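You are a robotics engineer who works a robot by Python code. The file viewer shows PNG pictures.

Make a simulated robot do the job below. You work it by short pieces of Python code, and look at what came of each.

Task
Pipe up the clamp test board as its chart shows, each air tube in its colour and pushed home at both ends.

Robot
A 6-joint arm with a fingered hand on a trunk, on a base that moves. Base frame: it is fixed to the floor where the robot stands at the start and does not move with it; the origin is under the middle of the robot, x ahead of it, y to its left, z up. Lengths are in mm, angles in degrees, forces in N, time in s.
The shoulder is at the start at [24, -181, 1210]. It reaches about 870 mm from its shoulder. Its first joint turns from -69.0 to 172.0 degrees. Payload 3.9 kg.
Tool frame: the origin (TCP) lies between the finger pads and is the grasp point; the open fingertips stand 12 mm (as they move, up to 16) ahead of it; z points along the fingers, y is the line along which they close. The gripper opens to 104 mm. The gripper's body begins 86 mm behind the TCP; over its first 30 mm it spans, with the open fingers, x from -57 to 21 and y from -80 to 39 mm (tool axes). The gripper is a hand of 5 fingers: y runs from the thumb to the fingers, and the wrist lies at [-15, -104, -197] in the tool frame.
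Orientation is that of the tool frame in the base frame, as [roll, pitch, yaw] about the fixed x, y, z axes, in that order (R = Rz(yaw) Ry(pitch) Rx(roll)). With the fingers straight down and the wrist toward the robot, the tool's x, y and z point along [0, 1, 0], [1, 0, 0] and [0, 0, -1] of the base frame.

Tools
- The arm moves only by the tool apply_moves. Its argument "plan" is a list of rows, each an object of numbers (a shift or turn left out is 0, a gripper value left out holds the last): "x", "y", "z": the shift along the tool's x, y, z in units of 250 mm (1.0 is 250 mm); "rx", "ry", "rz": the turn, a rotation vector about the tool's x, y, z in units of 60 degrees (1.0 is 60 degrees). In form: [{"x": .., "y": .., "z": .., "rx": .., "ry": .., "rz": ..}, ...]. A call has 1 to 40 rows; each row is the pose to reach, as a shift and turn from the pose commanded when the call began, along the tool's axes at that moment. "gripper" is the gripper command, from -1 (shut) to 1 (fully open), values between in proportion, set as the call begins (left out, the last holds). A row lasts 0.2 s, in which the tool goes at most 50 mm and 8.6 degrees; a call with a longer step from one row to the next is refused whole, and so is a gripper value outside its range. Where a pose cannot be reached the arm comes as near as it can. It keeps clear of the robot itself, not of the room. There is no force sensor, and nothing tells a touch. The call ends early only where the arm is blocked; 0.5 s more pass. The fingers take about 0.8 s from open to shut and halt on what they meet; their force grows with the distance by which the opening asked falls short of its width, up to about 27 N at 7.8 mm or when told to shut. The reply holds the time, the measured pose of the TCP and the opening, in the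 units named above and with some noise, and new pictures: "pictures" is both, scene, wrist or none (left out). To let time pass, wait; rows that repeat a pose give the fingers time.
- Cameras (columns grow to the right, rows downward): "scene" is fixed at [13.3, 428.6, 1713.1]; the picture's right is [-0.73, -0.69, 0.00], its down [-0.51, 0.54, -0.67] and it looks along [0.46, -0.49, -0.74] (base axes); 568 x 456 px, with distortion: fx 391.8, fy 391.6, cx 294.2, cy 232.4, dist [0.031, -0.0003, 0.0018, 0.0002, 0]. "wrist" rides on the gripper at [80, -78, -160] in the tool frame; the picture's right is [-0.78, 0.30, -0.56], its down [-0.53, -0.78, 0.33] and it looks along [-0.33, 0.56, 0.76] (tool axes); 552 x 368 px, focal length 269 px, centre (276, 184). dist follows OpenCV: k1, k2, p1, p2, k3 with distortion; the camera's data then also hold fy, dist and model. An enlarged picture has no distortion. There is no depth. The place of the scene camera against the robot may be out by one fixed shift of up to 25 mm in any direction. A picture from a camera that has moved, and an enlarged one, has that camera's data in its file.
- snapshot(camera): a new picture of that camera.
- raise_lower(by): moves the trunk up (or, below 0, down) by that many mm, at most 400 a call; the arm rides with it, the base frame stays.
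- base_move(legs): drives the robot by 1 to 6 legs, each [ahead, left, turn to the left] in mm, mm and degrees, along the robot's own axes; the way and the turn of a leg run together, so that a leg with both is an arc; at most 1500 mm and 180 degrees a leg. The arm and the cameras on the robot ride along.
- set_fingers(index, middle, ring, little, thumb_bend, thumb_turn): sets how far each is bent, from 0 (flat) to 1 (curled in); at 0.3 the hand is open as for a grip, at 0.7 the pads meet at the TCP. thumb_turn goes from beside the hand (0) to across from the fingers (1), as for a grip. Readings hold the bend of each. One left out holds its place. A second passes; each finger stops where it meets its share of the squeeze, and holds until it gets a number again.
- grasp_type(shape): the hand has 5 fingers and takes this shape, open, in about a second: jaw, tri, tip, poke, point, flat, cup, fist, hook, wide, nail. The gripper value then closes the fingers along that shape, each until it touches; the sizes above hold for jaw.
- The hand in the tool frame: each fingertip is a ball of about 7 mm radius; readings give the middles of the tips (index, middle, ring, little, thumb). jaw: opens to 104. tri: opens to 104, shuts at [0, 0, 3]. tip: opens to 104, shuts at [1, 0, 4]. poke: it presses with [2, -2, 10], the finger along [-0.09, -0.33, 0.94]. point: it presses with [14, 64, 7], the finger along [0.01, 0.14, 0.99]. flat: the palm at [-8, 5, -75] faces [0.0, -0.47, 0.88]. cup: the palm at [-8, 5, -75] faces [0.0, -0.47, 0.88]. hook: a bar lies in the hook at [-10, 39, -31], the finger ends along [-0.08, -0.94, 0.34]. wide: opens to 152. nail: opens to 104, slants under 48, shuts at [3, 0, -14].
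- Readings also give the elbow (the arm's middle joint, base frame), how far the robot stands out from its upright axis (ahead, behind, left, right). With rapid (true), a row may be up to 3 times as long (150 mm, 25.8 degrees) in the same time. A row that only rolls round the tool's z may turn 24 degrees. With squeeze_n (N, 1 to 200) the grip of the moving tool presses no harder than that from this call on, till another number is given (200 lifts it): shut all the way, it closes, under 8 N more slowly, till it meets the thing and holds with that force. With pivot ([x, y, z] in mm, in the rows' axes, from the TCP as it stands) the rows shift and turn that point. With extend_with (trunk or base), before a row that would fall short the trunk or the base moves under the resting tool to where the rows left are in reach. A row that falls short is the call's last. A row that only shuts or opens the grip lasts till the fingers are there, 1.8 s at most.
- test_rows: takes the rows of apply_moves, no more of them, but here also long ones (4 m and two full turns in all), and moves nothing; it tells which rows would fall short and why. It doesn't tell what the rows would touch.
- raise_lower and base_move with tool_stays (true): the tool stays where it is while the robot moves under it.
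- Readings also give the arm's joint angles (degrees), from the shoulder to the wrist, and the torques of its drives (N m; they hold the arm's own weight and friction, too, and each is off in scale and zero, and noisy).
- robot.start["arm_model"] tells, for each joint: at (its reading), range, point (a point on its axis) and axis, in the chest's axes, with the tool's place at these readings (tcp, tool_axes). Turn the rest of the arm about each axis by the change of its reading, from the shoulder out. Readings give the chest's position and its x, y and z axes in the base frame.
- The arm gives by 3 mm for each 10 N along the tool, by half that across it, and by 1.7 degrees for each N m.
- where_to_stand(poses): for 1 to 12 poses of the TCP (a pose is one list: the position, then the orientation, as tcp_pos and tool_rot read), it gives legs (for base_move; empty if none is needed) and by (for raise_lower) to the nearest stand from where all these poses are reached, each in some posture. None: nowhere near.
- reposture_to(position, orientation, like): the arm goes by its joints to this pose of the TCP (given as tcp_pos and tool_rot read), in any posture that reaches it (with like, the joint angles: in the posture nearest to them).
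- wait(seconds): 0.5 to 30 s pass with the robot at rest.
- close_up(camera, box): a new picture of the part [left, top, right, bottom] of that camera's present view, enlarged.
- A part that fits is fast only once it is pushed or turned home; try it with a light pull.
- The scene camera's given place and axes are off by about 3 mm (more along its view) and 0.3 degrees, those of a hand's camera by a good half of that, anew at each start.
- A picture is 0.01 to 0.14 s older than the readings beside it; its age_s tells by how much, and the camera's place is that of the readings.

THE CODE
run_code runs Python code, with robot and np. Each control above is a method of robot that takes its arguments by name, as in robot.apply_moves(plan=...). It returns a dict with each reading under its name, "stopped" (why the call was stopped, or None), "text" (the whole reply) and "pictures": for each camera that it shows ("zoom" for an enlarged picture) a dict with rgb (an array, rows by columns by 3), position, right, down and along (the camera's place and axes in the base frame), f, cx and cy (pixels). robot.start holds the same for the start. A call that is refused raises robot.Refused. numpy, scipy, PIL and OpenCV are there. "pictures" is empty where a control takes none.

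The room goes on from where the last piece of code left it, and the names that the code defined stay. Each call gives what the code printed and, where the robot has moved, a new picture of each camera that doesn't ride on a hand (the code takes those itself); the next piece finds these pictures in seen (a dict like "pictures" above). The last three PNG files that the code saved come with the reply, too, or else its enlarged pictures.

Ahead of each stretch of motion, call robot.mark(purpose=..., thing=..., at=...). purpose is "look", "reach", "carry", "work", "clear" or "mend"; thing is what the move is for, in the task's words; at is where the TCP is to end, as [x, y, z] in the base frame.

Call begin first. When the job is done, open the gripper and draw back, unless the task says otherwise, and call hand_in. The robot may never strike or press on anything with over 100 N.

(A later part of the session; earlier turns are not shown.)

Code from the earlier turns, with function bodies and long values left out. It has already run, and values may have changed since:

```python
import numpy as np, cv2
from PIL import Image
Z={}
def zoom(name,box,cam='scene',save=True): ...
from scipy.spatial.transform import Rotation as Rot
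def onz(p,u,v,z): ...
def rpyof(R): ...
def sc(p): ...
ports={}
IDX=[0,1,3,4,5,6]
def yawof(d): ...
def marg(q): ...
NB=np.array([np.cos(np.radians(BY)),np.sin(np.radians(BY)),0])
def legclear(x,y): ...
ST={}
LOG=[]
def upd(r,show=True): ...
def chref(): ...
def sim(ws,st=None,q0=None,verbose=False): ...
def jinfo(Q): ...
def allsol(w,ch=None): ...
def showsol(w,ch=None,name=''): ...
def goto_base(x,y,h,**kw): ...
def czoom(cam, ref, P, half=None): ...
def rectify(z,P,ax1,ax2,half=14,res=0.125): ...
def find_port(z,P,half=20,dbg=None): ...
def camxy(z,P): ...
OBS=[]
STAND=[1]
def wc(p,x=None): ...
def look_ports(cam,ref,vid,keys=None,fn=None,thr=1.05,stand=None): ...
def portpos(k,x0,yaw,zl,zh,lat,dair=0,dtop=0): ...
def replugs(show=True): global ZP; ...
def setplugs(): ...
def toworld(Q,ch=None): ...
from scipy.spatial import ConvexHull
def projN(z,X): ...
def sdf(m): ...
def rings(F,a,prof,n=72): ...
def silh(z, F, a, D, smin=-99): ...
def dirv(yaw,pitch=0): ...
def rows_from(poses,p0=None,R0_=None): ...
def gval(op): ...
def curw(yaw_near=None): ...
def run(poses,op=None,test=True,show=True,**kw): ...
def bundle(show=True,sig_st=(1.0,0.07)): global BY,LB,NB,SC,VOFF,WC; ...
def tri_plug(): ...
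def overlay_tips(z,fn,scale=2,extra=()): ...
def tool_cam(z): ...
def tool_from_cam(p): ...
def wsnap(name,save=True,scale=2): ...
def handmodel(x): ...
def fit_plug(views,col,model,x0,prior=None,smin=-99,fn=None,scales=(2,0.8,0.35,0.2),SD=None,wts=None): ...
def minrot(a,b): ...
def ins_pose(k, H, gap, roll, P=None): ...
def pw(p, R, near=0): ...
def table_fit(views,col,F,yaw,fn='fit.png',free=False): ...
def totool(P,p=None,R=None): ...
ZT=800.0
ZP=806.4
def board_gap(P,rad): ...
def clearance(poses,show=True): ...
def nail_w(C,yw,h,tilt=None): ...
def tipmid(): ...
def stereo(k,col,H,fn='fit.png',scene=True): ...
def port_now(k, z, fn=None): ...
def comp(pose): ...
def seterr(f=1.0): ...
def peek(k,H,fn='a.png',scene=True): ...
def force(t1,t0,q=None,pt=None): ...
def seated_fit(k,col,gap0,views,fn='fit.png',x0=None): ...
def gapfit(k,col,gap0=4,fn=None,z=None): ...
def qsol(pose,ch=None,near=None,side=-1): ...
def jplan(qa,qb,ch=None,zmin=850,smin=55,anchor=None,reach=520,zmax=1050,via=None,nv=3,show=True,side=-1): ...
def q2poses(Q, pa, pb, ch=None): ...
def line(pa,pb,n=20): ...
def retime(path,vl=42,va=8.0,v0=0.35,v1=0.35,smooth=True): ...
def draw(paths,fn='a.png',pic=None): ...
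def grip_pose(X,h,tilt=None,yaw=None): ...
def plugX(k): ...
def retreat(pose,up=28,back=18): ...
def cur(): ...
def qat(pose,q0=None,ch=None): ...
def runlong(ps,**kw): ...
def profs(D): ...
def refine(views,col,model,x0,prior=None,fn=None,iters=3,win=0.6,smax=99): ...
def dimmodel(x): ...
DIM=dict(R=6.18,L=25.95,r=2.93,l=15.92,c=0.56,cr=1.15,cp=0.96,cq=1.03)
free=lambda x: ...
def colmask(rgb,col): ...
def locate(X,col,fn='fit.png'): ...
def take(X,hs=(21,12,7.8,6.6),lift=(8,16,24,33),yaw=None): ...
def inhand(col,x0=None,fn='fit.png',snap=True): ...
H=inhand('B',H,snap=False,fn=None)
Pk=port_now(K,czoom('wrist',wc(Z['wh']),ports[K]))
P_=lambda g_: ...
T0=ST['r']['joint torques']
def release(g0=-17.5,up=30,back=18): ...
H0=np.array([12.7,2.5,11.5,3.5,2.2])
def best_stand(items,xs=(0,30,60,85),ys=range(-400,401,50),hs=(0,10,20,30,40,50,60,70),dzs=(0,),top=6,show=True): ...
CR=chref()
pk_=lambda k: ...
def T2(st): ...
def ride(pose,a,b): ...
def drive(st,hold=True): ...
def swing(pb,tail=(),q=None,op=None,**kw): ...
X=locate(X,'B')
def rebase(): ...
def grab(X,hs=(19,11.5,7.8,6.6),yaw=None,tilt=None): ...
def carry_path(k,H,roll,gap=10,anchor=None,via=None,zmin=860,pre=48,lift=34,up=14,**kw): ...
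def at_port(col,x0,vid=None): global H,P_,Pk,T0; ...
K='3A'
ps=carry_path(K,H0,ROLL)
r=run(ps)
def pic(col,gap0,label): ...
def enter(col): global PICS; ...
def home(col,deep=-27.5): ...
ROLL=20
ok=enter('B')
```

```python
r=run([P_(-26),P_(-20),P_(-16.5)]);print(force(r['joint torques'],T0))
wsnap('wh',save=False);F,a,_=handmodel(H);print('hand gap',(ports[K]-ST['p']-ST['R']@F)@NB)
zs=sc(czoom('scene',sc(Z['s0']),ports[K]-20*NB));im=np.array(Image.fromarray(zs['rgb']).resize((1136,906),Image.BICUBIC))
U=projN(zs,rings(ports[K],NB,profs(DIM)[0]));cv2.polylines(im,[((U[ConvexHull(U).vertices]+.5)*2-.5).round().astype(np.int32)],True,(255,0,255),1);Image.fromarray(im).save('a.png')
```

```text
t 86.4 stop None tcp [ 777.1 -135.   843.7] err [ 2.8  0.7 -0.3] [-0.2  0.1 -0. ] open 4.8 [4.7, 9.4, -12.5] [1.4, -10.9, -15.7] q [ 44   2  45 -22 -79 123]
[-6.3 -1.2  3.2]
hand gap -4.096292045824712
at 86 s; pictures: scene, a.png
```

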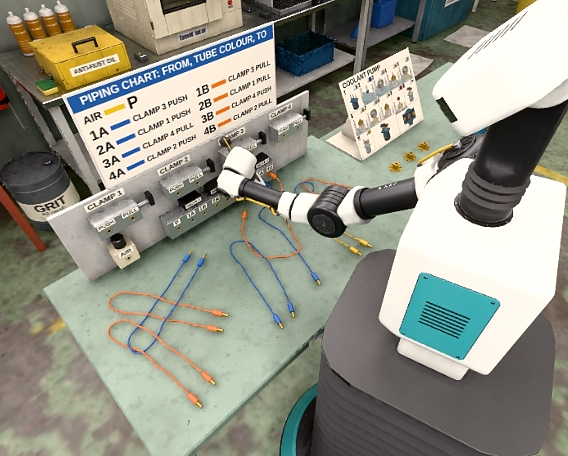

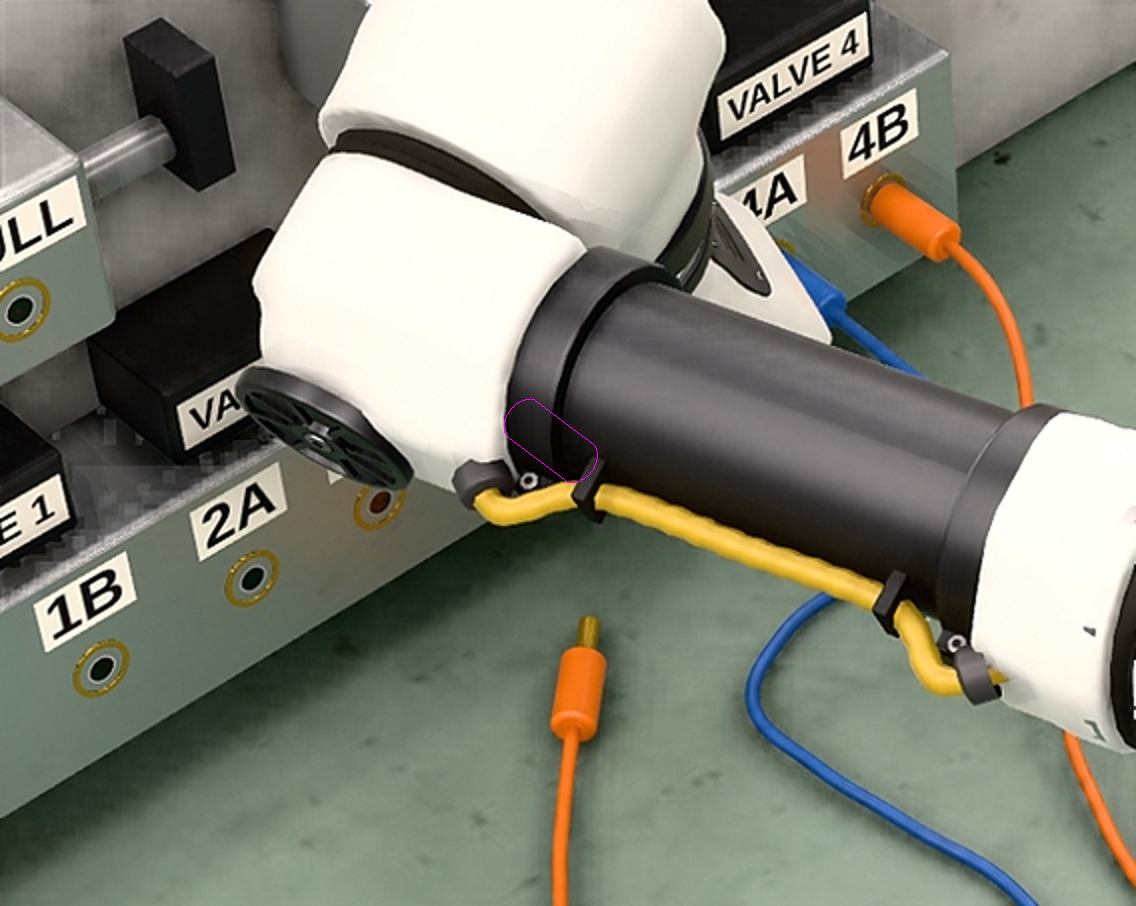

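```python
def seat_check(keys,fn='b.png',cam='wrist'):
    ims=[];ref=wc(wsnap('wh',save=False)) if cam=='wrist' else sc(Z['s0'])
    for k in keys:
        z=czoom(cam,ref,ports[k]-13*NB);z=wc(z) if cam=='wrist' else sc(z);gapfit(k,COL[k],0,fn='tmp.png',z=z);ims.append(np.array(Image.open('tmp.png')))
    import os;os.remove('tmp.png');Image.fromarray(np.hstack(ims)).save(fn)
COL={k:('Y' if k in('AIR','P') else 'B' if k in('1A','2A','3A','4A','C3push','C1push','C4pull','C2push') else 'O') for k in ports}
r=release(-19.5,30,32)
seat_check(['3A']);Image.fromarray(Z['wh']['rgb']).resize((1104,736),Image.LANCZOS).save('w.png')
zoom('x',[250,140,410,270]);Image.fromarray(Z['x']['rgb']).resize((1136,906),Image.BICUBIC).save('x.png')
```

```text
t 87.7 stop None tcp [ 748.3 -144.8  876. ] err [-1.  -0.1 -0.6] [-0.2  0.2 -0. ] open 23.8 [3.7, 18.5, -14.4] [2.1, -20.8, -15.1] q [ 38   2  62 -22 -90 118]
3A gap -0.8 yaw 0.8 off -0.4 0.87
x (453, 568, 3) 1366.5 159.5 322.0
at 88 s; pictures: scene, b.png, w.png, x.png
```

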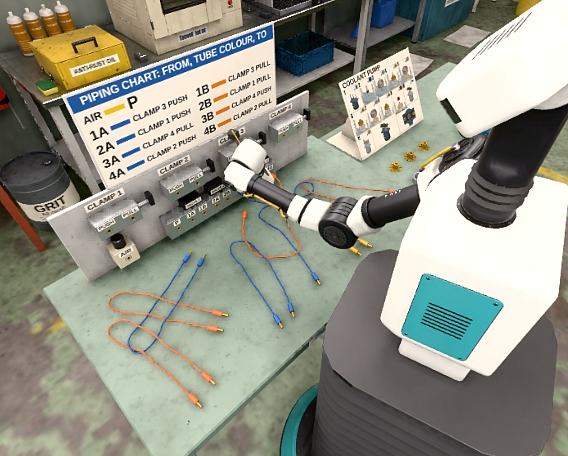

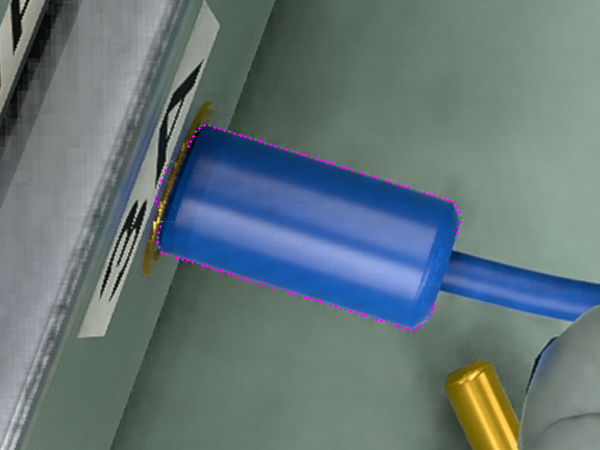

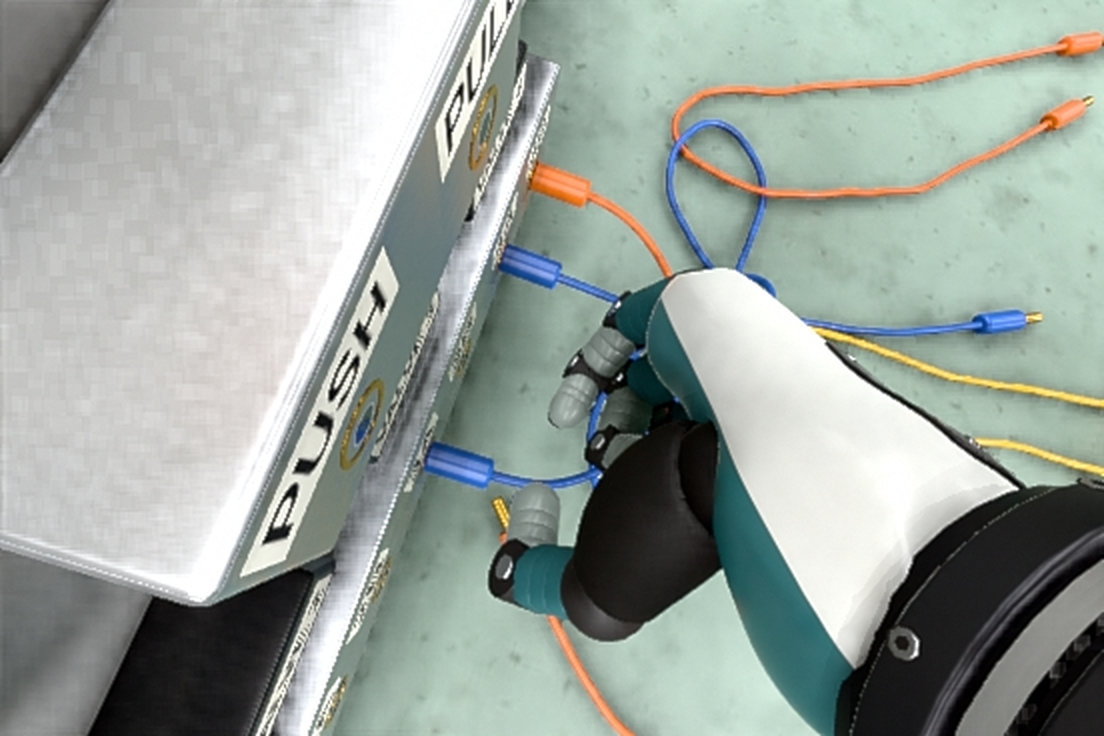

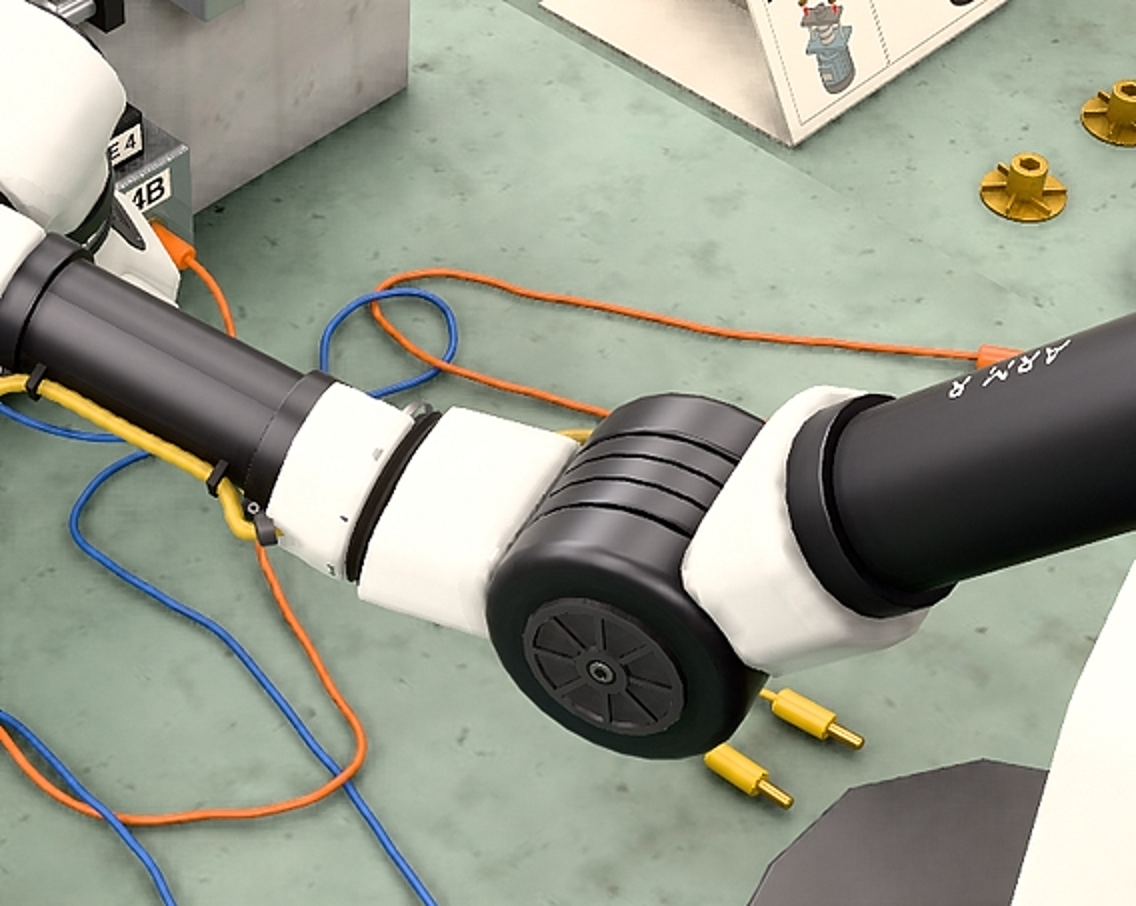

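```python
def from_px(pic_,tip,rear,scale=2):
    f_=lambda uv:onz(pic_,(uv[0]+.5)/scale-.5,(uv[1]+.5)/scale-.5,ZP);A,B=f_(tip),f_(rear);d=(A-B)/np.linalg.norm(A-B);return np.r_[(A+B)/2+5*d,yawof(d)%360,0]
X=locate(from_px(wc(Z['wh']),(1041,317),(976,323)),'B')
def check(items,ch=None):
    for nm,p in items:
        q=qsol(p,ch);print(nm,None if q is None else (np.round(q[IDX]).astype(int),'marg %.0f sv %.2f'%(marg(q),-jinfo(q)[0])))
check([('pick',grip_pose(X,7)),('above',grip_pose(X,60)),('C4pull',ins_pose('C4pull',H0,-30,20)),('pre',ins_pose('C4pull',H0,48,20))])
clearance([ins_pose('C4pull',[13,2.5,13,3.4,8],-23,20)])
zz=wc(czoom('wrist',wc(Z['wh']),np.array([660,-330,805]),half=60));Image.fromarray(zz['rgb']).resize((1104,736),Image.BICUBIC).save('a.png')
```

```text
plug [ 490.1 -308.5  806.7  204.2   -0.7] g 0.99 rms 0.051 [178] moved [-0.1  0.7  0.3  1.9 -0.7]
pick None
above None
C4pull (array([ 42,  32,  60,   4, -84, 107]), 'marg 31 sv 0.30')
pre (array([ 21,  42,  88,  16, -94, 118]), 'marg 21 sv 0.34')
clear board/table {'cam': (14, 348), 'stalk': (57, 345), 'body': (33, 208), 'thumbbase': (26, 219), 'knuck': (18, 178), 'wrist': (78, 309), 'little': (54, 173), 'ring': (37, 166), 'mid': (22, 165)}
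at 88 s; pictures: fit.png, a.png
```

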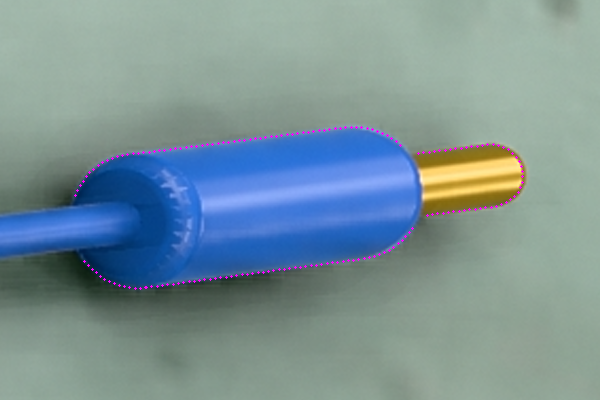

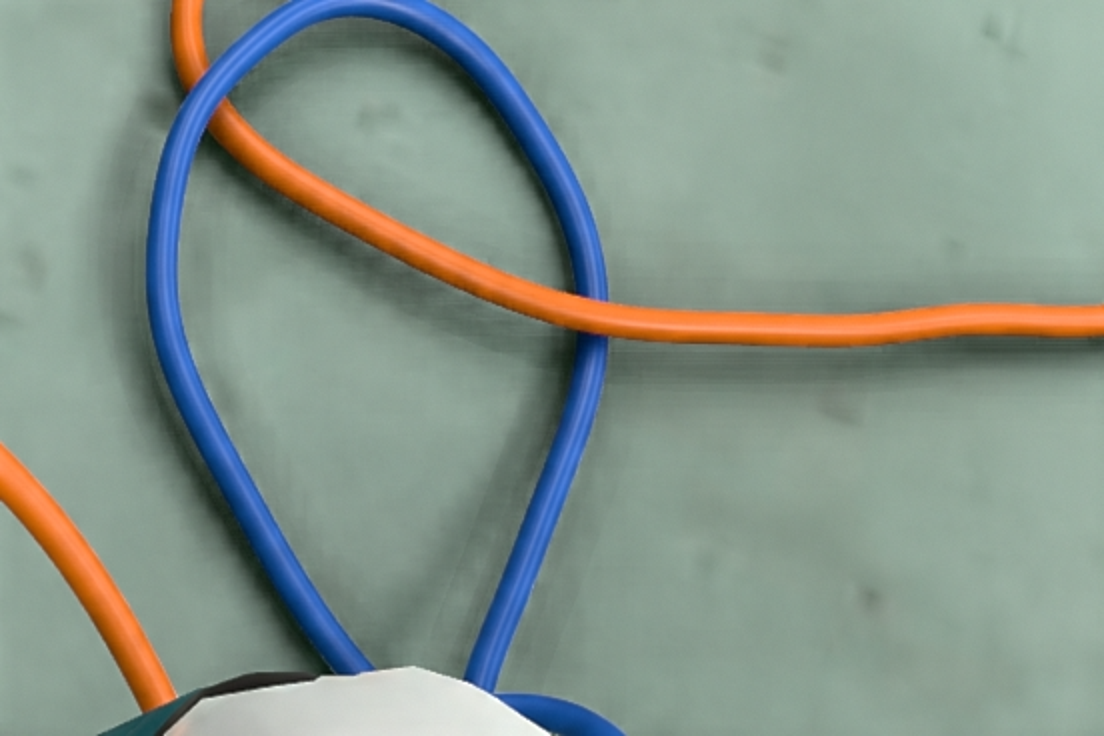

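```python
XB=X.copy()
XOa=locate(from_px(wc(Z['wh']),(1092,99),(1047,123)),'O',fn='a.png')
XOb=plugX('O4b');XOb[3]%=360;XOb=locate(XOb,'O',fn='b.png')
g2=lambda X:[grip_pose(X,7),grip_pose(X,50)]
i2=lambda k,roll:[ins_pose(k,H0,-28,roll),ins_pose(k,H0,45,roll)]
kw=dict(xs=(0,20,40,60,75),ys=range(-400,100,25),hs=range(20,75,5),dzs=(0,35,70),top=5)
print('B4a+C4pull');best_stand(g2(XB)+i2('C4pull',0),**kw)
print('O4b+3B');best_stand(g2(XOb)+i2('3B',10),**kw)
print('O4a+C4push');best_stand(g2(XOa)+i2('C4push',0),**kw)
print('B4a+O4b+O4a');best_stand(g2(XB)+g2(XOb)+g2(XOa),**kw);
```

```text
plug [ 457.  -473.8  807.3  225.2   -0.7] g 0.96 rms 0.036 [169] moved [ 0.7  1.5  0.9  0.6 -0.7]
plug [ 444.1 -535.5  807.1  210.1   -0.5] g 0.65 rms 0.050 [138] moved [ 2.3  0.9  0.7 -0.2 -0.5]
B4a+C4pull
(75, -125, 40, 70) [15 17 22 15] [[0, 42, 67, 82, -100, -83], [-6, 49, 78, 91, -98, -75], [4, 46, 81, 1, -93, 139]]
(40, -150, 45, 70) [16 18 23 13] [[4, 43, 58, 83, -99, -85], [-3, 50, 71, 93, -97, -77], [6, 48, 74, 4, -92, 140]]
(20, -175, 45, 70) [14 13 24 15] [[13, 40, 51, 77, -101, -86], [5, 46, 66, 87, -102, -77], [16, 43, 66, -4, -90, 136]]
(60, -100, 40, 70) [13 15 23 14] [[4, 43, 59, 81, -102, -88], [-3, 50, 72, 91, -100, -80], [5, 48, 76, 3, -89, 138]]
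(60, -125, 40, 70) [13 14 24 16] [[5, 41, 61, 79, -102, -85], [-2, 47, 74, 89, -101, -77], [9, 44, 76, -1, -91, 136]]
O4b+3B
(75, -200, 45, 70) [18 17 18 22] [[-25, 56, 63, 101, -89, -104], [-39, 68, 74, 116, -82, -102], [36, 13, 38, -26, -78, 151]]
(60, -200, 50, 70) [16 16 18 19] [[-29, 58, 58, 107, -87, -108], [-44, 69, 69, 124, -79, -107], [34, 19, 39, -21, -79, 151]]
(75, -200, 50, 70) [18 16 21 19] [[-34, 59, 62, 110, -84, -107], [-49, 71, 72, 127, -75, -108], [30, 18, 46, -20, -82, 151]]
(75, -175, 50, 70) [16 16 22 19] [[-32, 58, 56, 110, -86, -112], [-48, 69, 68, 126, -78, -112], [26, 21, 51, -17, -83, 150]]
(75, -175, 45, 70) [16 17 21 23] [[-24, 56, 57, 101, -91, -109], [-38, 67, 69, 116, -84, -106], [32, 15, 43, -24, -80, 149]]
O4a+C4push
(60, -100, 45, 70) [14 17 20 12] [[-14, 52, 53, 83, -100, -119], [-28, 63, 67, 99, -95, -112], [3, 48, 80, 4, -95, 143]]
(75, -75, 40, 70) [12 15 21 13] [[-9, 50, 51, 75, -103, -121], [-22, 60, 66, 91, -100, -113], [7, 43, 80, -2, -94, 137]]
(20, -150, 50, 70) [12 16 21 12] [[-9, 52, 48, 83, -101, -117], [-24, 62, 63, 99, -96, -109], [11, 46, 69, 1, -94, 141]]
(40, -125, 45, 70) [12 16 21 12] [[-7, 50, 50, 78, -103, -118], [-20, 60, 65, 94, -99, -110], [13, 42, 72, -4, -94, 137]]
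(60, -75, 40, 35) [11 15 18 11] [[-13, 56, 59, 83, -104, -117], [-26, 67, 70, 99, -99, -111], [11, 46, 80, 0, -97, 134]]
B4a+O4b+O4a
(20, -300, 55, 70) [20 23 18 18 18 21] [[7, 40, 61, 84, -94, -73], [1, 46, 73, 92, -92, -65], [-25, 57, 63, 108, -86, -97]]
(60, -275, 50, 70) [21 22 21 18 19 22] [[2, 38, 72, 82, -94, -69], [-3, 44, 83, 89, -93, -62], [-29, 57, 71, 106, -83, -95]]
(75, -200, 45, 70) [20 22 18 17 17 21] [[-2, 40, 73, 84, -95, -74], [-7, 47, 84, 92, -93, -67], [-25, 56, 63, 101, -89, -104]]
(60, -250, 50, 70) [22 24 20 17 20 21] [[-1, 40, 72, 85, -93, -71], [-7, 47, 83, 93, -91, -64], [-30, 58, 68, 107, -84, -99]]
(20, -325, 55, 70) [20 21 20 18 17 21] [[10, 37, 59, 81, -94, -72], [5, 43, 72, 88, -94, -63], [-24, 56, 66, 106, -85, -93]]
at 88 s; pictures: a.png, b.png
```

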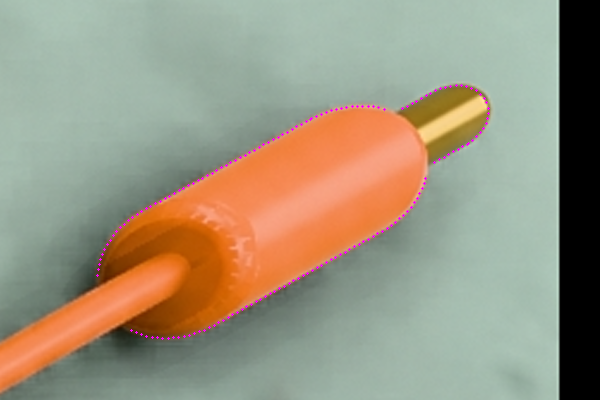

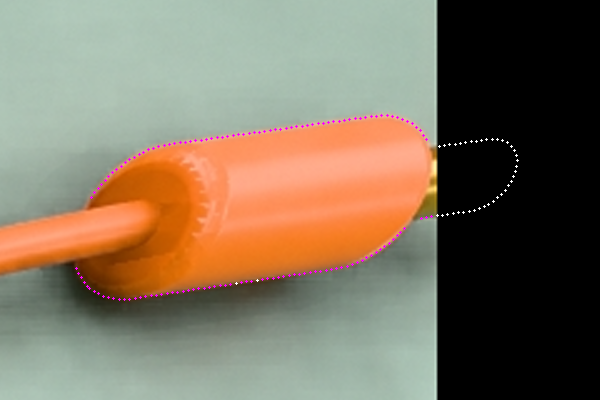

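```python
S0=sc(Z['s0']);print('table edge',[onz(S0,u/2-.25,v/2-.25,ZT) for u,v in [(358,905),(890,430)]])
w=wc(Z['w13']);print([onz(w,u/2,v/2,ZT) for u,v in [(435,0),(350,230),(165,735)]])
z=zoom('col',[300,230,568,456]);Image.fromarray(z['rgb']).resize((1136,906),Image.BICUBIC).save('col.png')
```

```text
table edge [array([329.6, 435. , 800. ]), array([ 272.8, -558.2,  800. ])]
[array([309.6, 285.5, 800. ]), array([297.6,  13.3, 800. ]), array([ 288.4, -206. ,  800. ])]
col (453, 568, 3) 794.1 4.7 5.3
at 88 s; pictures: col.png
```

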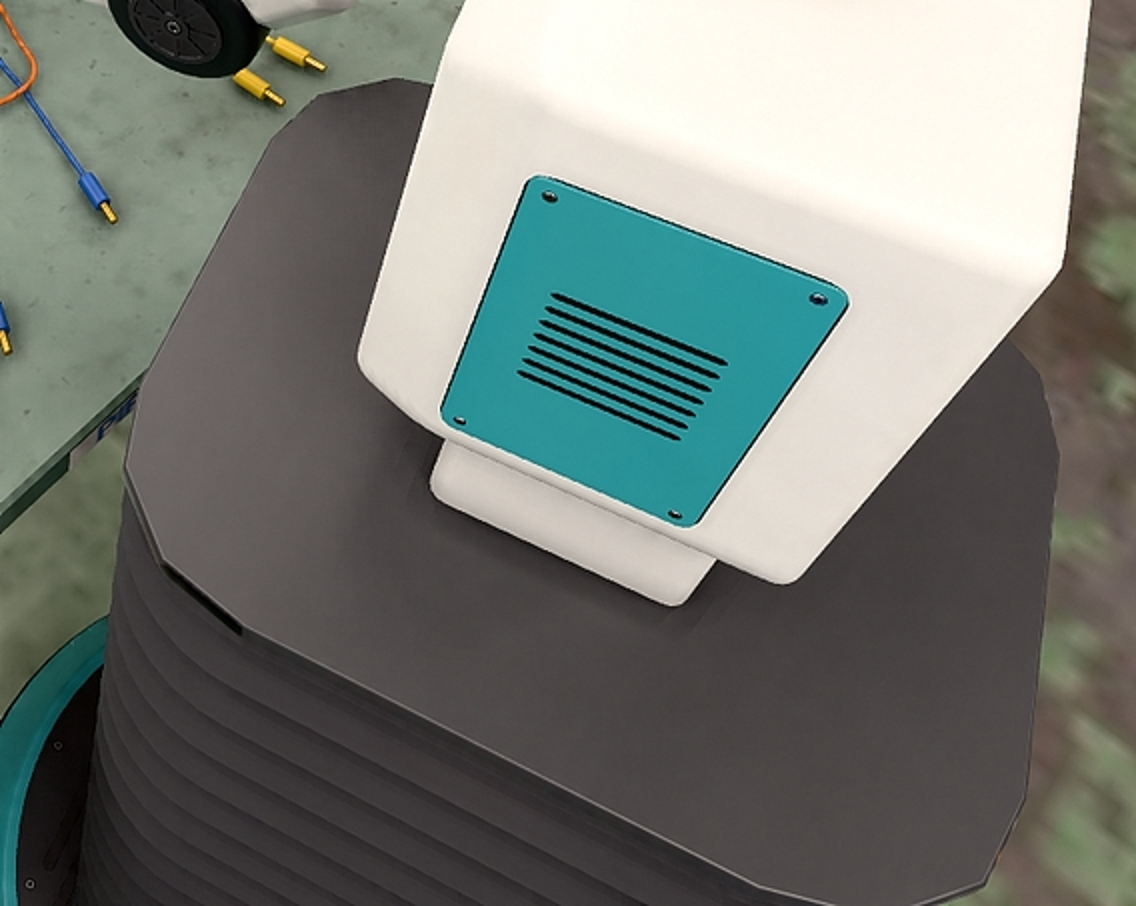

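```python
zc=sc(Z['col']);t_,R_=T2(ST['base'])
for zz in (1030,1050,1070,1090):
    print(zz,[np.round(R_.T@(onz(zc,u/2,v/2,zz)-t_))[:2].astype(int).tolist() for u,v in [(395,78),(318,95),(272,138),(143,385),(125,468),(165,562),(243,628),(760,885),(985,885),(1025,800),(1058,458)]])
w=wc(Z['w13']);b_=[73.2,97.8,9.8];t_,R_=T2(b_)
```

```text
1030 [[120, -176], [153, -145], [164, -105], [164, 61], [153, 102], [119, 134], [78, 145], [-133, 143], [-209, 103], [-220, 63], [-220, -102]]
1050 [[118, -158], [150, -128], [161, -89], [160, 71], [150, 112], [117, 142], [77, 153], [-128, 151], [-202, 112], [-212, 73], [-212, -86]]
1070 [[115, -140], [147, -111], [157, -74], [156, 82], [147, 121], [115, 151], [76, 161], [-123, 159], [-194, 121], [-204, 84], [-205, -71]]
1090 [[113, -123], [143, -94], [154, -58], [153, 92], [144, 131], [113, 159], [75, 169], [-117, 168], [-187, 131], [-196, 94], [-197, -55]]
at 88 s; pictures: none, as the robot has not moved
```

```python
robot.mark(purpose='reach',thing='free plug of the blue air tube from 3A',at=grip_pose(XB,7)[0].tolist())
def trunk(by):
    r=upd(robot.raise_lower(by=by));wsnap('wh',save=False);rebase();global CR;CR=chref();print(CR[0],rpyof(CR[1]),r['trunk travel left (down, up)'])
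trunk(60)
kw=dict(xs=(20,40,55),ys=range(-300,0,20),hs=range(30,60,3),dzs=(0,),top=6)
best_stand(g2(XB)+i2('C4pull',0)+g2(XOb)+i2('3B',10)+g2(XOa)+i2('C4push',0),**kw);
```

```text
t 89.1 stop None tcp [748.8, -145.1, 934.0] [-159.2, -19.5, -13.4] open 23.1 idx [3.7, 18.5, -14.4] thumb [3.1, -19.7, -15.0] 
  q [38.0, 2.3, 0.0, 60.7, -21.6, -89.0, 118.7] base [79.8, 12.8, 15.3] chest [55.4, 0.7, 1342.0]
[ -26.7   -5.2 1342. ] [ 0.1  0.1 -0.1] [-445.0, 12.0]
(40, -160, 45, 0) [15 16 21 13  8 14 10 24 11 15 19  8] [[4, 42, 61, 83, -100, -82], [-2, 49, 73, 92, -99, -74], [10, 46, 73, 0, -94, 138]]
(55, -140, 42, 0) [14 15 22 14  8 14 16 26 10 13 19  8] [[4, 41, 63, 81, -101, -82], [-2, 48, 75, 91, -100, -74], [9, 44, 76, -1, -93, 136]]
(55, -160, 42, 0) [14 14 20 11 12 16 13 25 10 13 18  8] [[5, 40, 65, 80, -101, -80], [-1, 46, 76, 89, -101, -72], [12, 41, 75, -5, -95, 135]]
(55, -140, 45, 0) [18 20 21  8  8 14 18 24 14 18 17  7] [[-2, 45, 65, 87, -97, -81], [-8, 53, 77, 97, -95, -75], [2, 51, 79, 7, -94, 142]]
(55, -180, 42, 0) [13 13 19  9 14 17  9 24  9 12 18  7] [[6, 38, 65, 78, -102, -78], [1, 44, 77, 86, -102, -70], [15, 38, 74, -8, -96, 134]]
(55, -140, 39, 0) [11 10 23 13  7 14 12 27  6  8 21 10] [[9, 38, 61, 75, -104, -83], [3, 44, 73, 85, -105, -74], [16, 39, 72, -8, -92, 132]]
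at 89 s; pictures: scene
```

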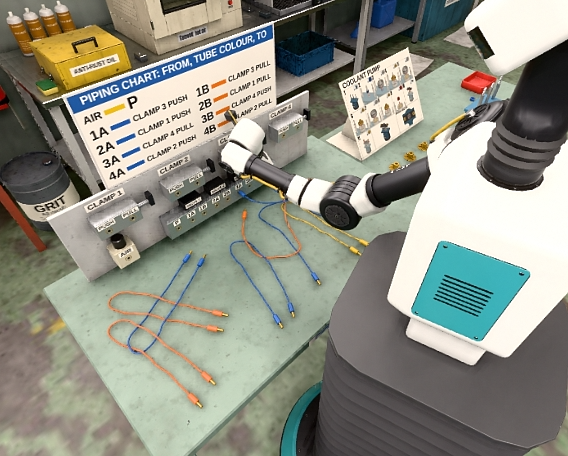

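```python
def approach(X,col,st=None,h0=80,zmin=865,h1=30,**kw):
    robot.mark(purpose='reach',thing=kw.pop('thing','air tube plug'),at=grip_pose(X,7)[0].tolist())
    if st is None:
        run(swing(grip_pose(X,h0),[grip_pose(X,h1)],zmin=zmin,**kw))
    else:
        run(swing(ride(grip_pose(X,h0),st,ST['base']),zmin=zmin,**kw));drive(st)
        ps=retime(line(cur(),grip_pose(X,h1)),v0=.5,v1=.5);run(ps)
    X=locate(X,col);Image.fromarray(Z['wh']['rgb']).resize((1104,736),Image.LANCZOS).save('w.png');print('err',ST['p']-ST['cp']);rebase();return X
X=approach(XB,'B',(55,-150,43),thing='free plug of the blue air tube from 3A')
```

```text
jplan cost 42 marg 15 sv 0.30
27
clear board/table {'cam': (47, 234), 'stalk': (91, 222), 'body': (52, 99), 'thumbbase': (42, 103), 'knuck': (52, 86), 'wrist': (112, 171), 'little': (90, 72), 'ring': (73, 72), 'mid': (57, 77)}
Traceback (most recent call last):
  File "code90", line 10, in <module>
    X=approach(XB,'B',(55,-150,43),thing='free plug of the blue air tube from 3A')
  File "code90", line 7, in approach
    run(swing(ride(grip_pose(X,h0),st,ST['base']),zmin=zmin,**kw));drive(st)
    ~~~^^^^^^^^^^^^^^^^^^^^^^^^^^^^^^^^^^^^^^^^^^^^^^^^^^^^^^^^^^^
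  File "code36", line 9, in run
    if not t['text'].startswith('every row is in reach'): raise RuntimeError('TEST: '+t['text'])
                                                          ^^^^^^^^^^^^^^^^^^^^^^^^^^^^^^^^^^^^^^
RuntimeError: TEST: would fall short: row 27 (row 27: joint 4 at its end (1 is at the shoulder); short by 6.0 mm and 290.0 degrees; another posture of the arm reaches the last pose; with extend_with the robot looks for a place from which the rows are in reach)
fingertips at the last pose, as now bent (base frame): [[410.0, -311.0, 881.0], [435.0, -336.0, 904.0], [453.0, -340.0, 903.0], [466.0, -342.0, 903.0], [408.0, -349.0, 882.0]]
at 89 s; pictures: scene
```

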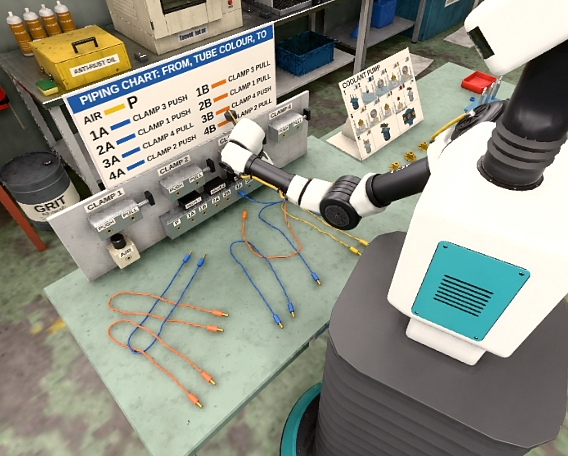

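```python
def rows_from(poses,p0=None,R0_=None):
    p0=ST['p'] if p0 is None else p0;R0_=ST['R'] if R0_ is None else R0_;out=[];prev=np.zeros(3)
    for p,R in poses:
        d=R0_.T@(p-p0)/250;rv=np.degrees(Rot.from_matrix(R0_.T@R).as_rotvec());n=np.linalg.norm(rv)
        if n>1e-6:
            alt=rv*(1-360/n)
            if np.linalg.norm(alt-prev)<np.linalg.norm(rv-prev): rv=alt
        prev=rv;rv=rv/60
        out.append(dict(x=float(d[0]),y=float(d[1]),z=float(d[2]),rx=float(rv[0]),ry=float(rv[1]),rz=float(rv[2])))
    return out
X=approach(XB,'B',(55,-150,43),thing='free plug of the blue air tube from 3A')
```

```text
jplan cost 42 marg 15 sv 0.30
27
clear board/table {'cam': (47, 234), 'stalk': (91, 222), 'body': (52, 99), 'thumbbase': (42, 103), 'knuck': (52, 86), 'wrist': (112, 171), 'little': (90, 72), 'ring': (73, 72), 'mid': (57, 77)}
t 94.9 stop None tcp [ 404.8 -327.8  868.1] err [1.4 1.9 1.8] [ 0.2 -0.1  0.1] open 23.1 [3.7, 18.5, -14.4] [2.4, -19.9, -15.0] q [ -8  55  84  99 -96 -68]
clear board/table {'cam': (217, 234), 'stalk': (188, 222), 'body': (168, 99), 'thumbbase': (197, 103), 'knuck': (219, 87), 'wrist': (79, 171), 'little': (227, 73), 'ring': (250, 73), 'mid': (268, 78)}
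leg [-101.9 -131.4] 27.7
t 98.7 stop stopped in leg 1: the robot was blocked; the commanded pose is now the measured one tcp [495.3, -309.2, 868.4] [179.8, -29.6, -159.2] open 23.1 idx [3.7, 18.5, -14.4] thumb [2.4, -19.9, -15.0] 
  q [-7.9, 54.9, 0.0, 84.7, 98.6, -95.7, -67.6] base [62.2, -127.9, 39.3] chest [41.6, -154.1, 1342.4]
ridden aim - measured [ 1.5  0.1 -0.8]
t 100.5 stop None tcp [ 499.6 -302.6  818.3] err [-1.1  0.2  2. ] [-0.   0.3 -0.3] open 23.1 [3.7, 18.5, -14.4] [2.4, -19.9, -15.0] q [   2   43   71   84 -103  -77]
plug [ 488.6 -309.6  806.9  203.9   -0.2] g 0.80 rms 0.040 [145] moved [-1.5 -1.1  0.1 -0.3  0.5]
err [-0.4  0.5  1. ]
at 101 s; pictures: scene, fit.png, w.png
```

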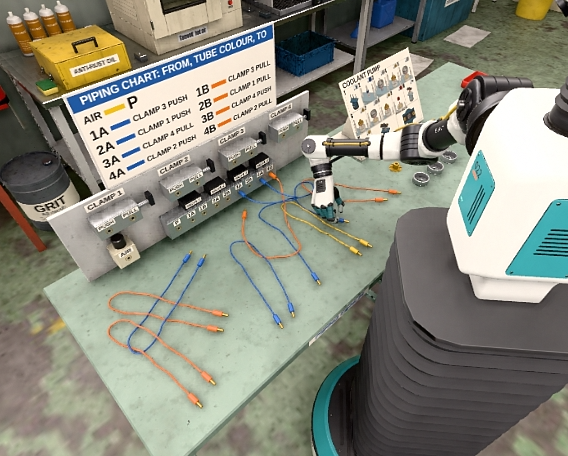

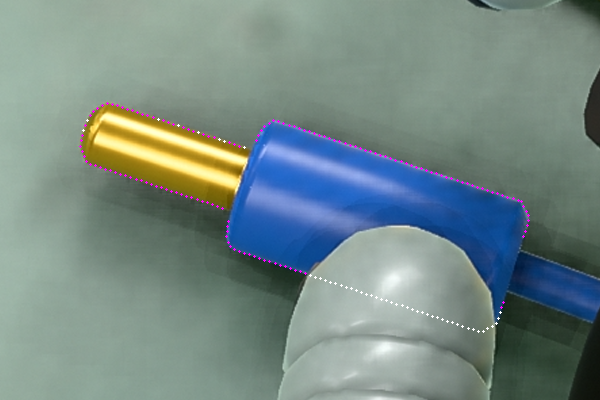

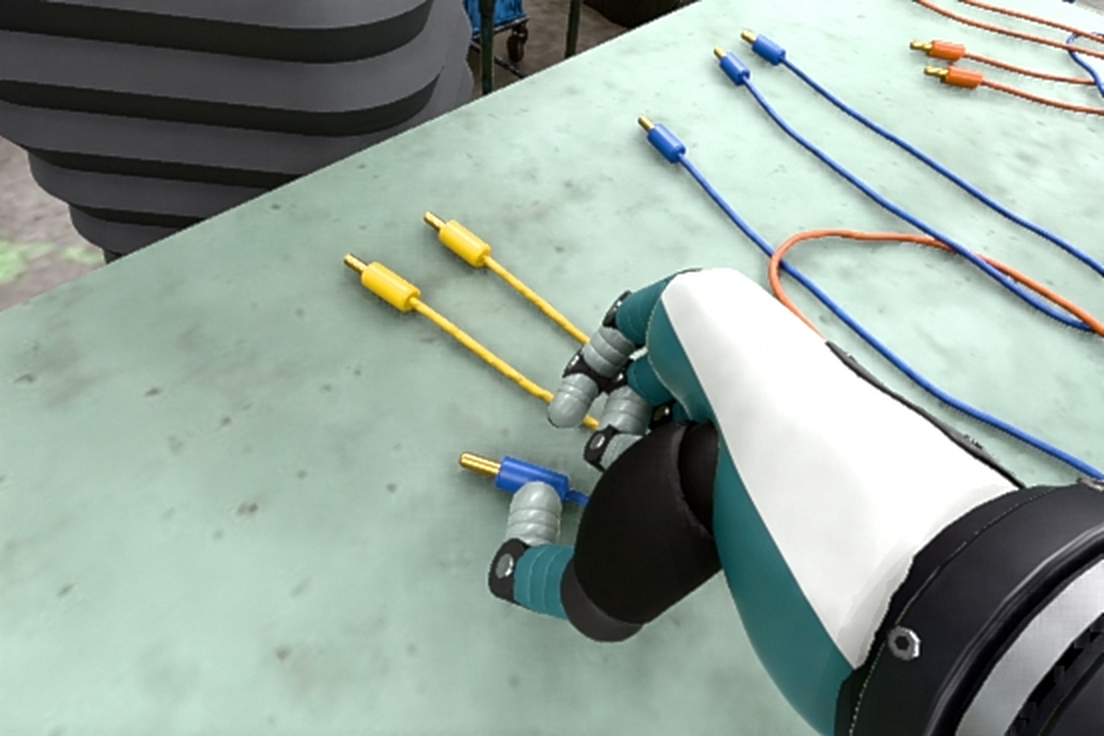

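```python
print(LOG[-2])
n0=len(OBS);o=look_ports('scene',Z['s0'],'chk',keys=['AIR','P','1B','C1push','C2pull','C3push','C4push']);del OBS[n0:]
print({k:(v-ports[k]) for k,v in o.items()})
z=zoom('col',[300,220,460,456]);Image.fromarray(z['rgb']).resize((1136,906),Image.BICUBIC).save('col.png')
```

```text
{'stopped': 'stopped in leg 1: the robot was blocked; the commanded pose is now the measured one', 'time_s': 98.7, 'tcp_pos': [495.3, -309.2, 868.4], 'tool_rot': [179.8, -29.6, -159.2], 'opening': 23.1, 'shape': 'nail', 'bend': [0.71, 0.93, 0.95, 0.96, 0.5, 1.0], 'fingertips': [[3.7, 18.5, -14.4], [-8.9, -3.7, -47.6], [-24.6, -6.8, -54.6], [-35.6, -7.8, -62.4], [2.4, -19.9, -15.0]], 'joint angles': [-7.9, 54.9, 0.0, 84.7, 98.6, -95.7, -67.6], 'joint torques': [5.56, 15.05, 1.42, 4.39, 0.34, -0.14, 0.03], 'elbow': [358.0, -469.7, 1152.1], 'trunk travel left (down, up)': [-445.0, 12.0], 'robot x, y, heading': [62.2, -127.9, 39.3], 'stands out': [345.0, 318.0, 284.0, 597.0], 'chest position': [41.6, -154.1, 1342.4], 'chest axes': [[0.7733, 0.634, -0.0001], [-0.634, 0.7733, 0.0047], [0.003, -0.0036, 1.0]], 'stopped in leg 1': 'the robot was blocked; the commanded pose is now the measured one'}
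{'AIR': array([-0., -0., -0.]), 'P': array([-0., -0., -0.]), '1B': array([0. , 0. , 0.1]), 'C1push': array([ 0. ,  0.2, -0.1]), 'C2pull': array([0. , 0. , 0.1]), 'C3push': array([-0. , -0.1,  0. ]), 'C4push': array([-0. , -0.1, -0. ])}
col (453, 568, 3) 760.8 118.3 24.2
at 101 s; pictures: col.png
```

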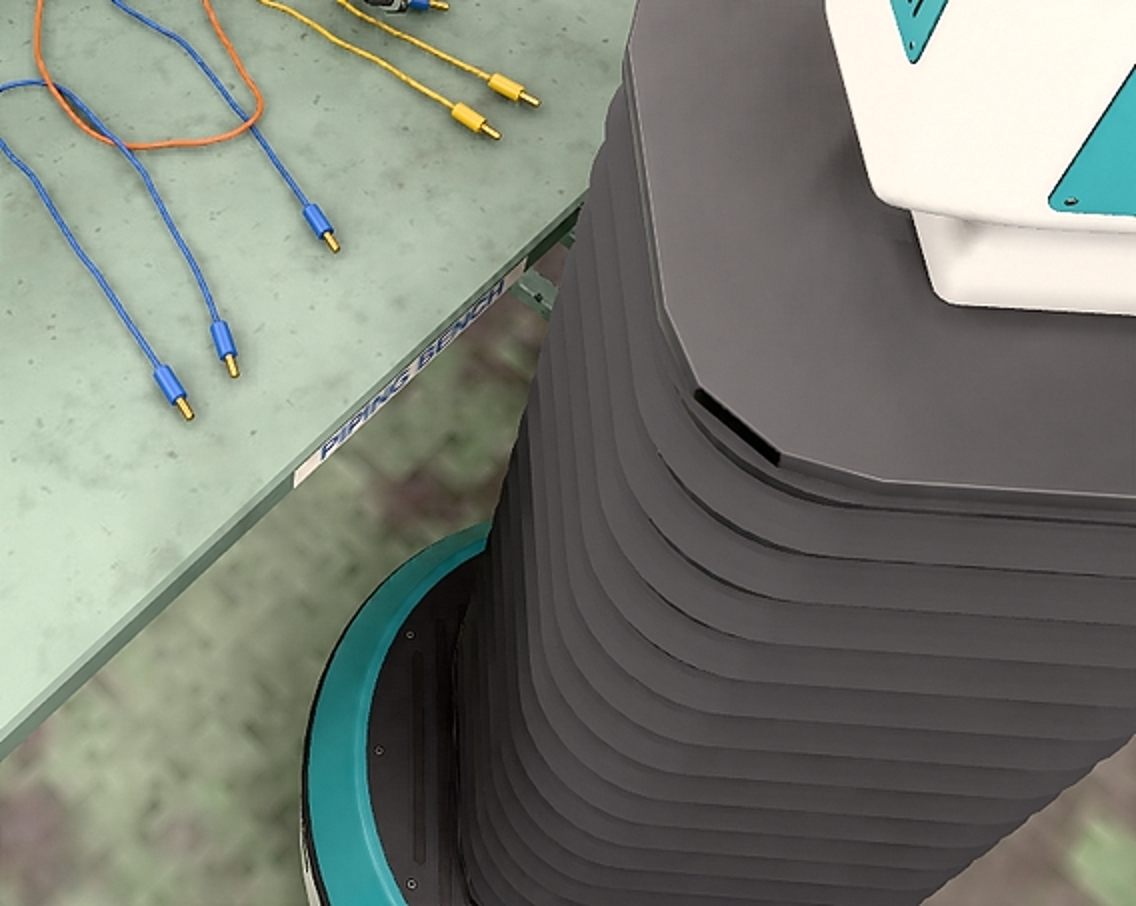

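```python
def extent(h): h=np.radians(abs(h));return max(165*np.cos(h)+163*np.sin(h),185*np.cos(h)+140*np.sin(h))
def cands(xs=(0,30,60,80,100),ys=range(-400,401,50),hs=(0,10,20,30,40,50,60)):
    return [(x,y,h) for x in xs for y in ys for h in hs if legclear(x,y)>15 and x<=297+0.043*y-extent(h)-18]
robot.mark(purpose='mend',thing='base clear of the table edge',at=ST['p'].tolist())
r=goto_base(36,-165,45,tool_stays=True);STAND[0]+=1
X=locate(X,'B');rebase()
check([('pick',grip_pose(X,7)),('above',grip_pose(X,40)),('C4pull',ins_pose('C4pull',H0,-30,0)),('pre',ins_pose('C4pull',H0,48,0)),('pre-10',ins_pose('C4pull',H0,48,-10)),('pre10',ins_pose('C4pull',H0,48,10))])
```

```text
leg [-44.5 -10.2] 5.700000000000003
t 102.6 stop None tcp [499.3, -303.1, 817.4] [179.7, -30.1, -155.5] open 23.1 idx [3.7, 18.5, -14.4] thumb [2.4, -19.9, -15.0] 
  q [2.3, 45.2, 0.0, 68.0, 86.9, -100.5, -75.9] base [35.2, -164.8, 45.0] chest [15.9, -192.6, 1341.1]
plug [ 488.1 -308.9  806.3  203.9   -0.2] g 0.81 rms 0.045 [146] moved [-0.5  0.7 -0.6 -0.   0. ]
pick (array([   7,   41,   59,   81, -101,  -82]), 'marg 14 sv 0.23')
above (array([   2,   46,   69,   88, -100,  -75]), 'marg 15 sv 0.27')
C4pull (array([ 14,  44,  69,  -3, -93, 136]), 'marg 22 sv 0.30')
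pre (array([  -7,   51,   94,    8, -103,  150]), 'marg 12 sv 0.26')
pre-10 (array([   0,   42,   87,  -10, -105,  140]), 'marg 10 sv 0.34')
pre10 (array([-19,  66, 101,  30, -92, 166]), 'marg 6 sv 0.13')
at 103 s; pictures: scene, fit.png
```

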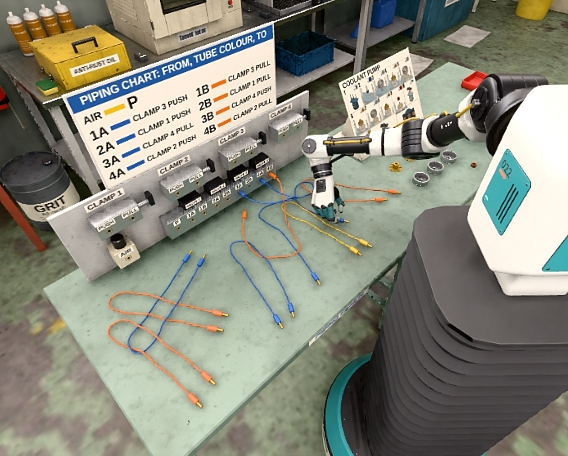

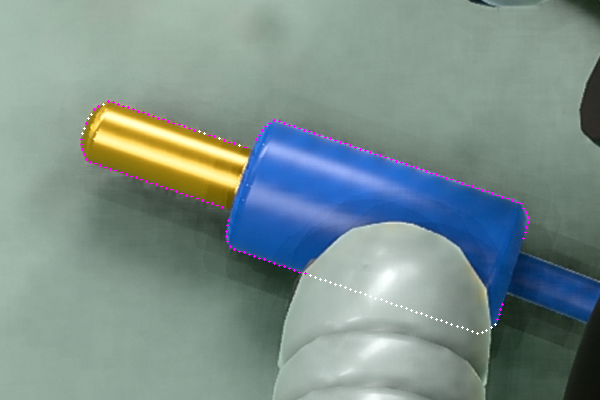

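```python
def sview(box,fn='x.png'):
    z=zoom('x',box,save=False);Image.fromarray(z['rgb']).resize((1136,906),Image.BICUBIC).save(fn);return sc(z)
sview([240,160,345,244])
```

```text
x (453, 568, 3) 2112.7 293.2 390.6
at 103 s; pictures: x.png
```

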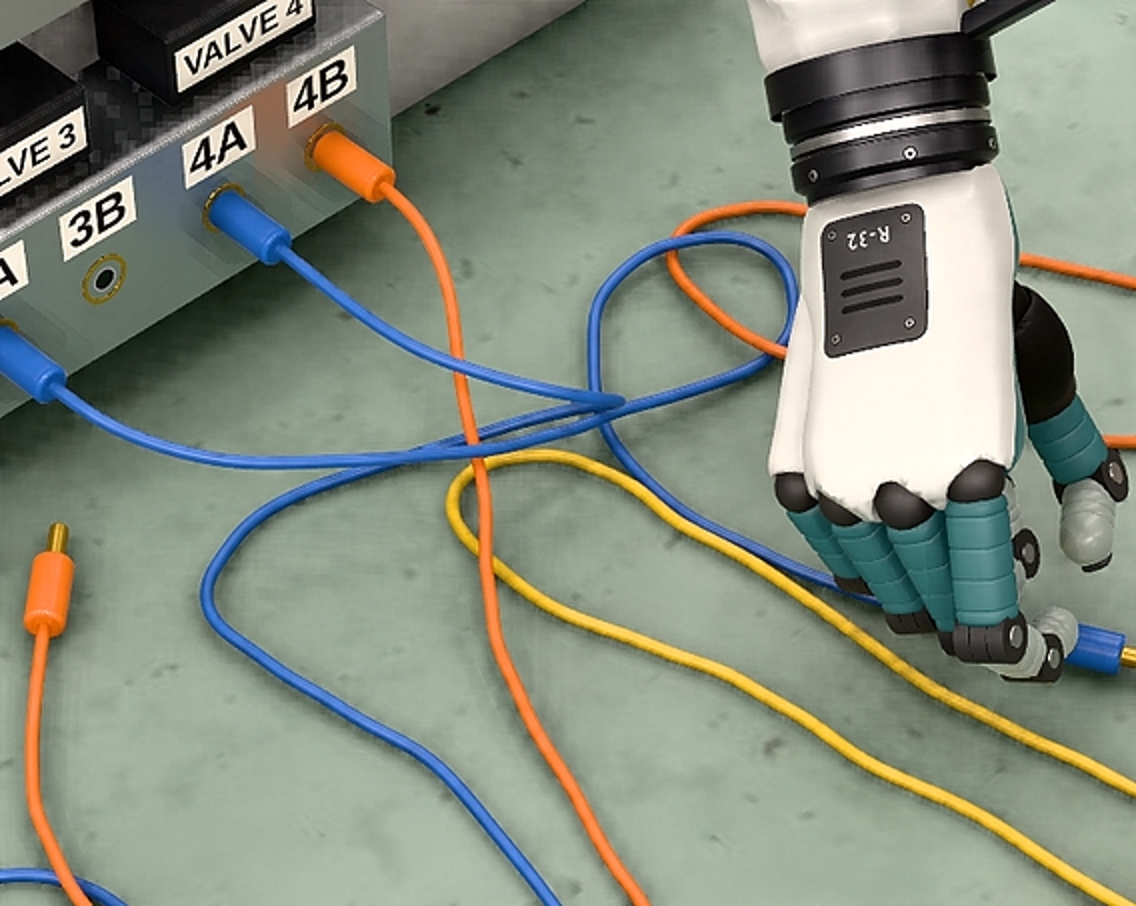

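```python
r=grab(X)
assert 5.5<r['opening']<12
K='C4pull';ROLL=0;H1=np.array([13.2,2.5,12.3,3.5,5])
ps=carry_path(K,H1,ROLL,anchor=np.array([650,-280,810]),reach=260,up=0,pre=40)
robot.mark(purpose='carry',thing='blue air tube plug to clamp 4 PULL',at=ins_pose(K,H1,-16,ROLL)[0].tolist())
r=run(ps);at_port('B',H1)
sview([230,90,400,250])
```

```text
t 103.8 stop None tcp [ 499.6 -303.1  795.5] err [0.9 0.2 2.6] [ 0.2 -0.1 -0. ] open 23.1 [3.7, 18.5, -14.4] [2.4, -19.9, -15.0] q [   5   42   62   82 -100  -80]
t 105.8 stop None tcp [ 501.1 -302.6  795.9] err [2.4 0.7 3. ] [ 0.1 -0.2 -0.1] open 3.9 [4.8, 7.5, -12.0] [2.6, -14.3, -15.3] q [   5   42   62   82 -100  -80]
Traceback (most recent call last):
  File "code95", line 3, in <module>
    assert 5.5<r['opening']<12
           ^^^^^^^^^^^^^^^^^^^
AssertionError
at 106 s; pictures: scene
```

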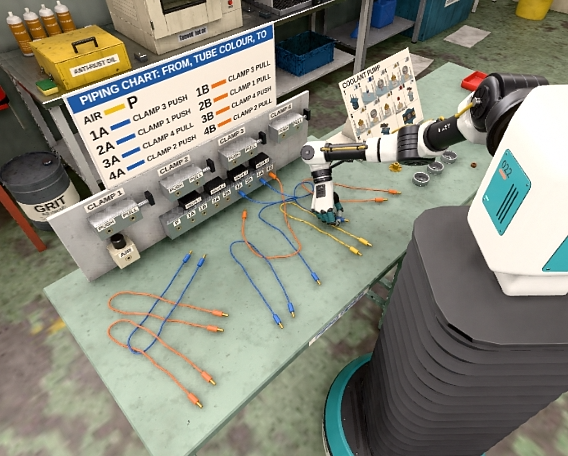

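```python
Hh=inhand('B',H0);print(ST['p']-ST['cp'],'plug z',(ST['p']+ST['R']@handmodel(Hh)[0]));print(LOG[-3]['joint torques'],LOG[-2]['joint torques'],LOG[-1]['joint torques'],force(LOG[-1]['joint torques'],LOG[-3]['joint torques']))
zs=sc(czoom('scene',sc(Z['s0']),ST['p']+[15,0,15],half=24));Image.fromarray(zs['rgb']).resize((1136,906),Image.BICUBIC).save('a.png')
```

```text
in hand [13.6, 4.3, 11.3, 2.0, 0.1] g 0.77 rms 0.044 [152] tip [29.6  4.9 11.3] off tips [-0.3  0.3 -2.4]
[2.1 1.2 1.4] plug z [ 490.2 -311.5  805.6]
[6.88, 14.3, 0.52, 4.55, 0.32, -0.33, 0.04] [6.74, 13.77, 1.08, 4.38, 0.02, 0.04, -0.12] [7.25, 11.86, 1.2, 4.51, -0.02, -0.19, -0.08] [-0.1 -0.2 -2.7]
at 106 s; pictures: fit.png, a.png
```

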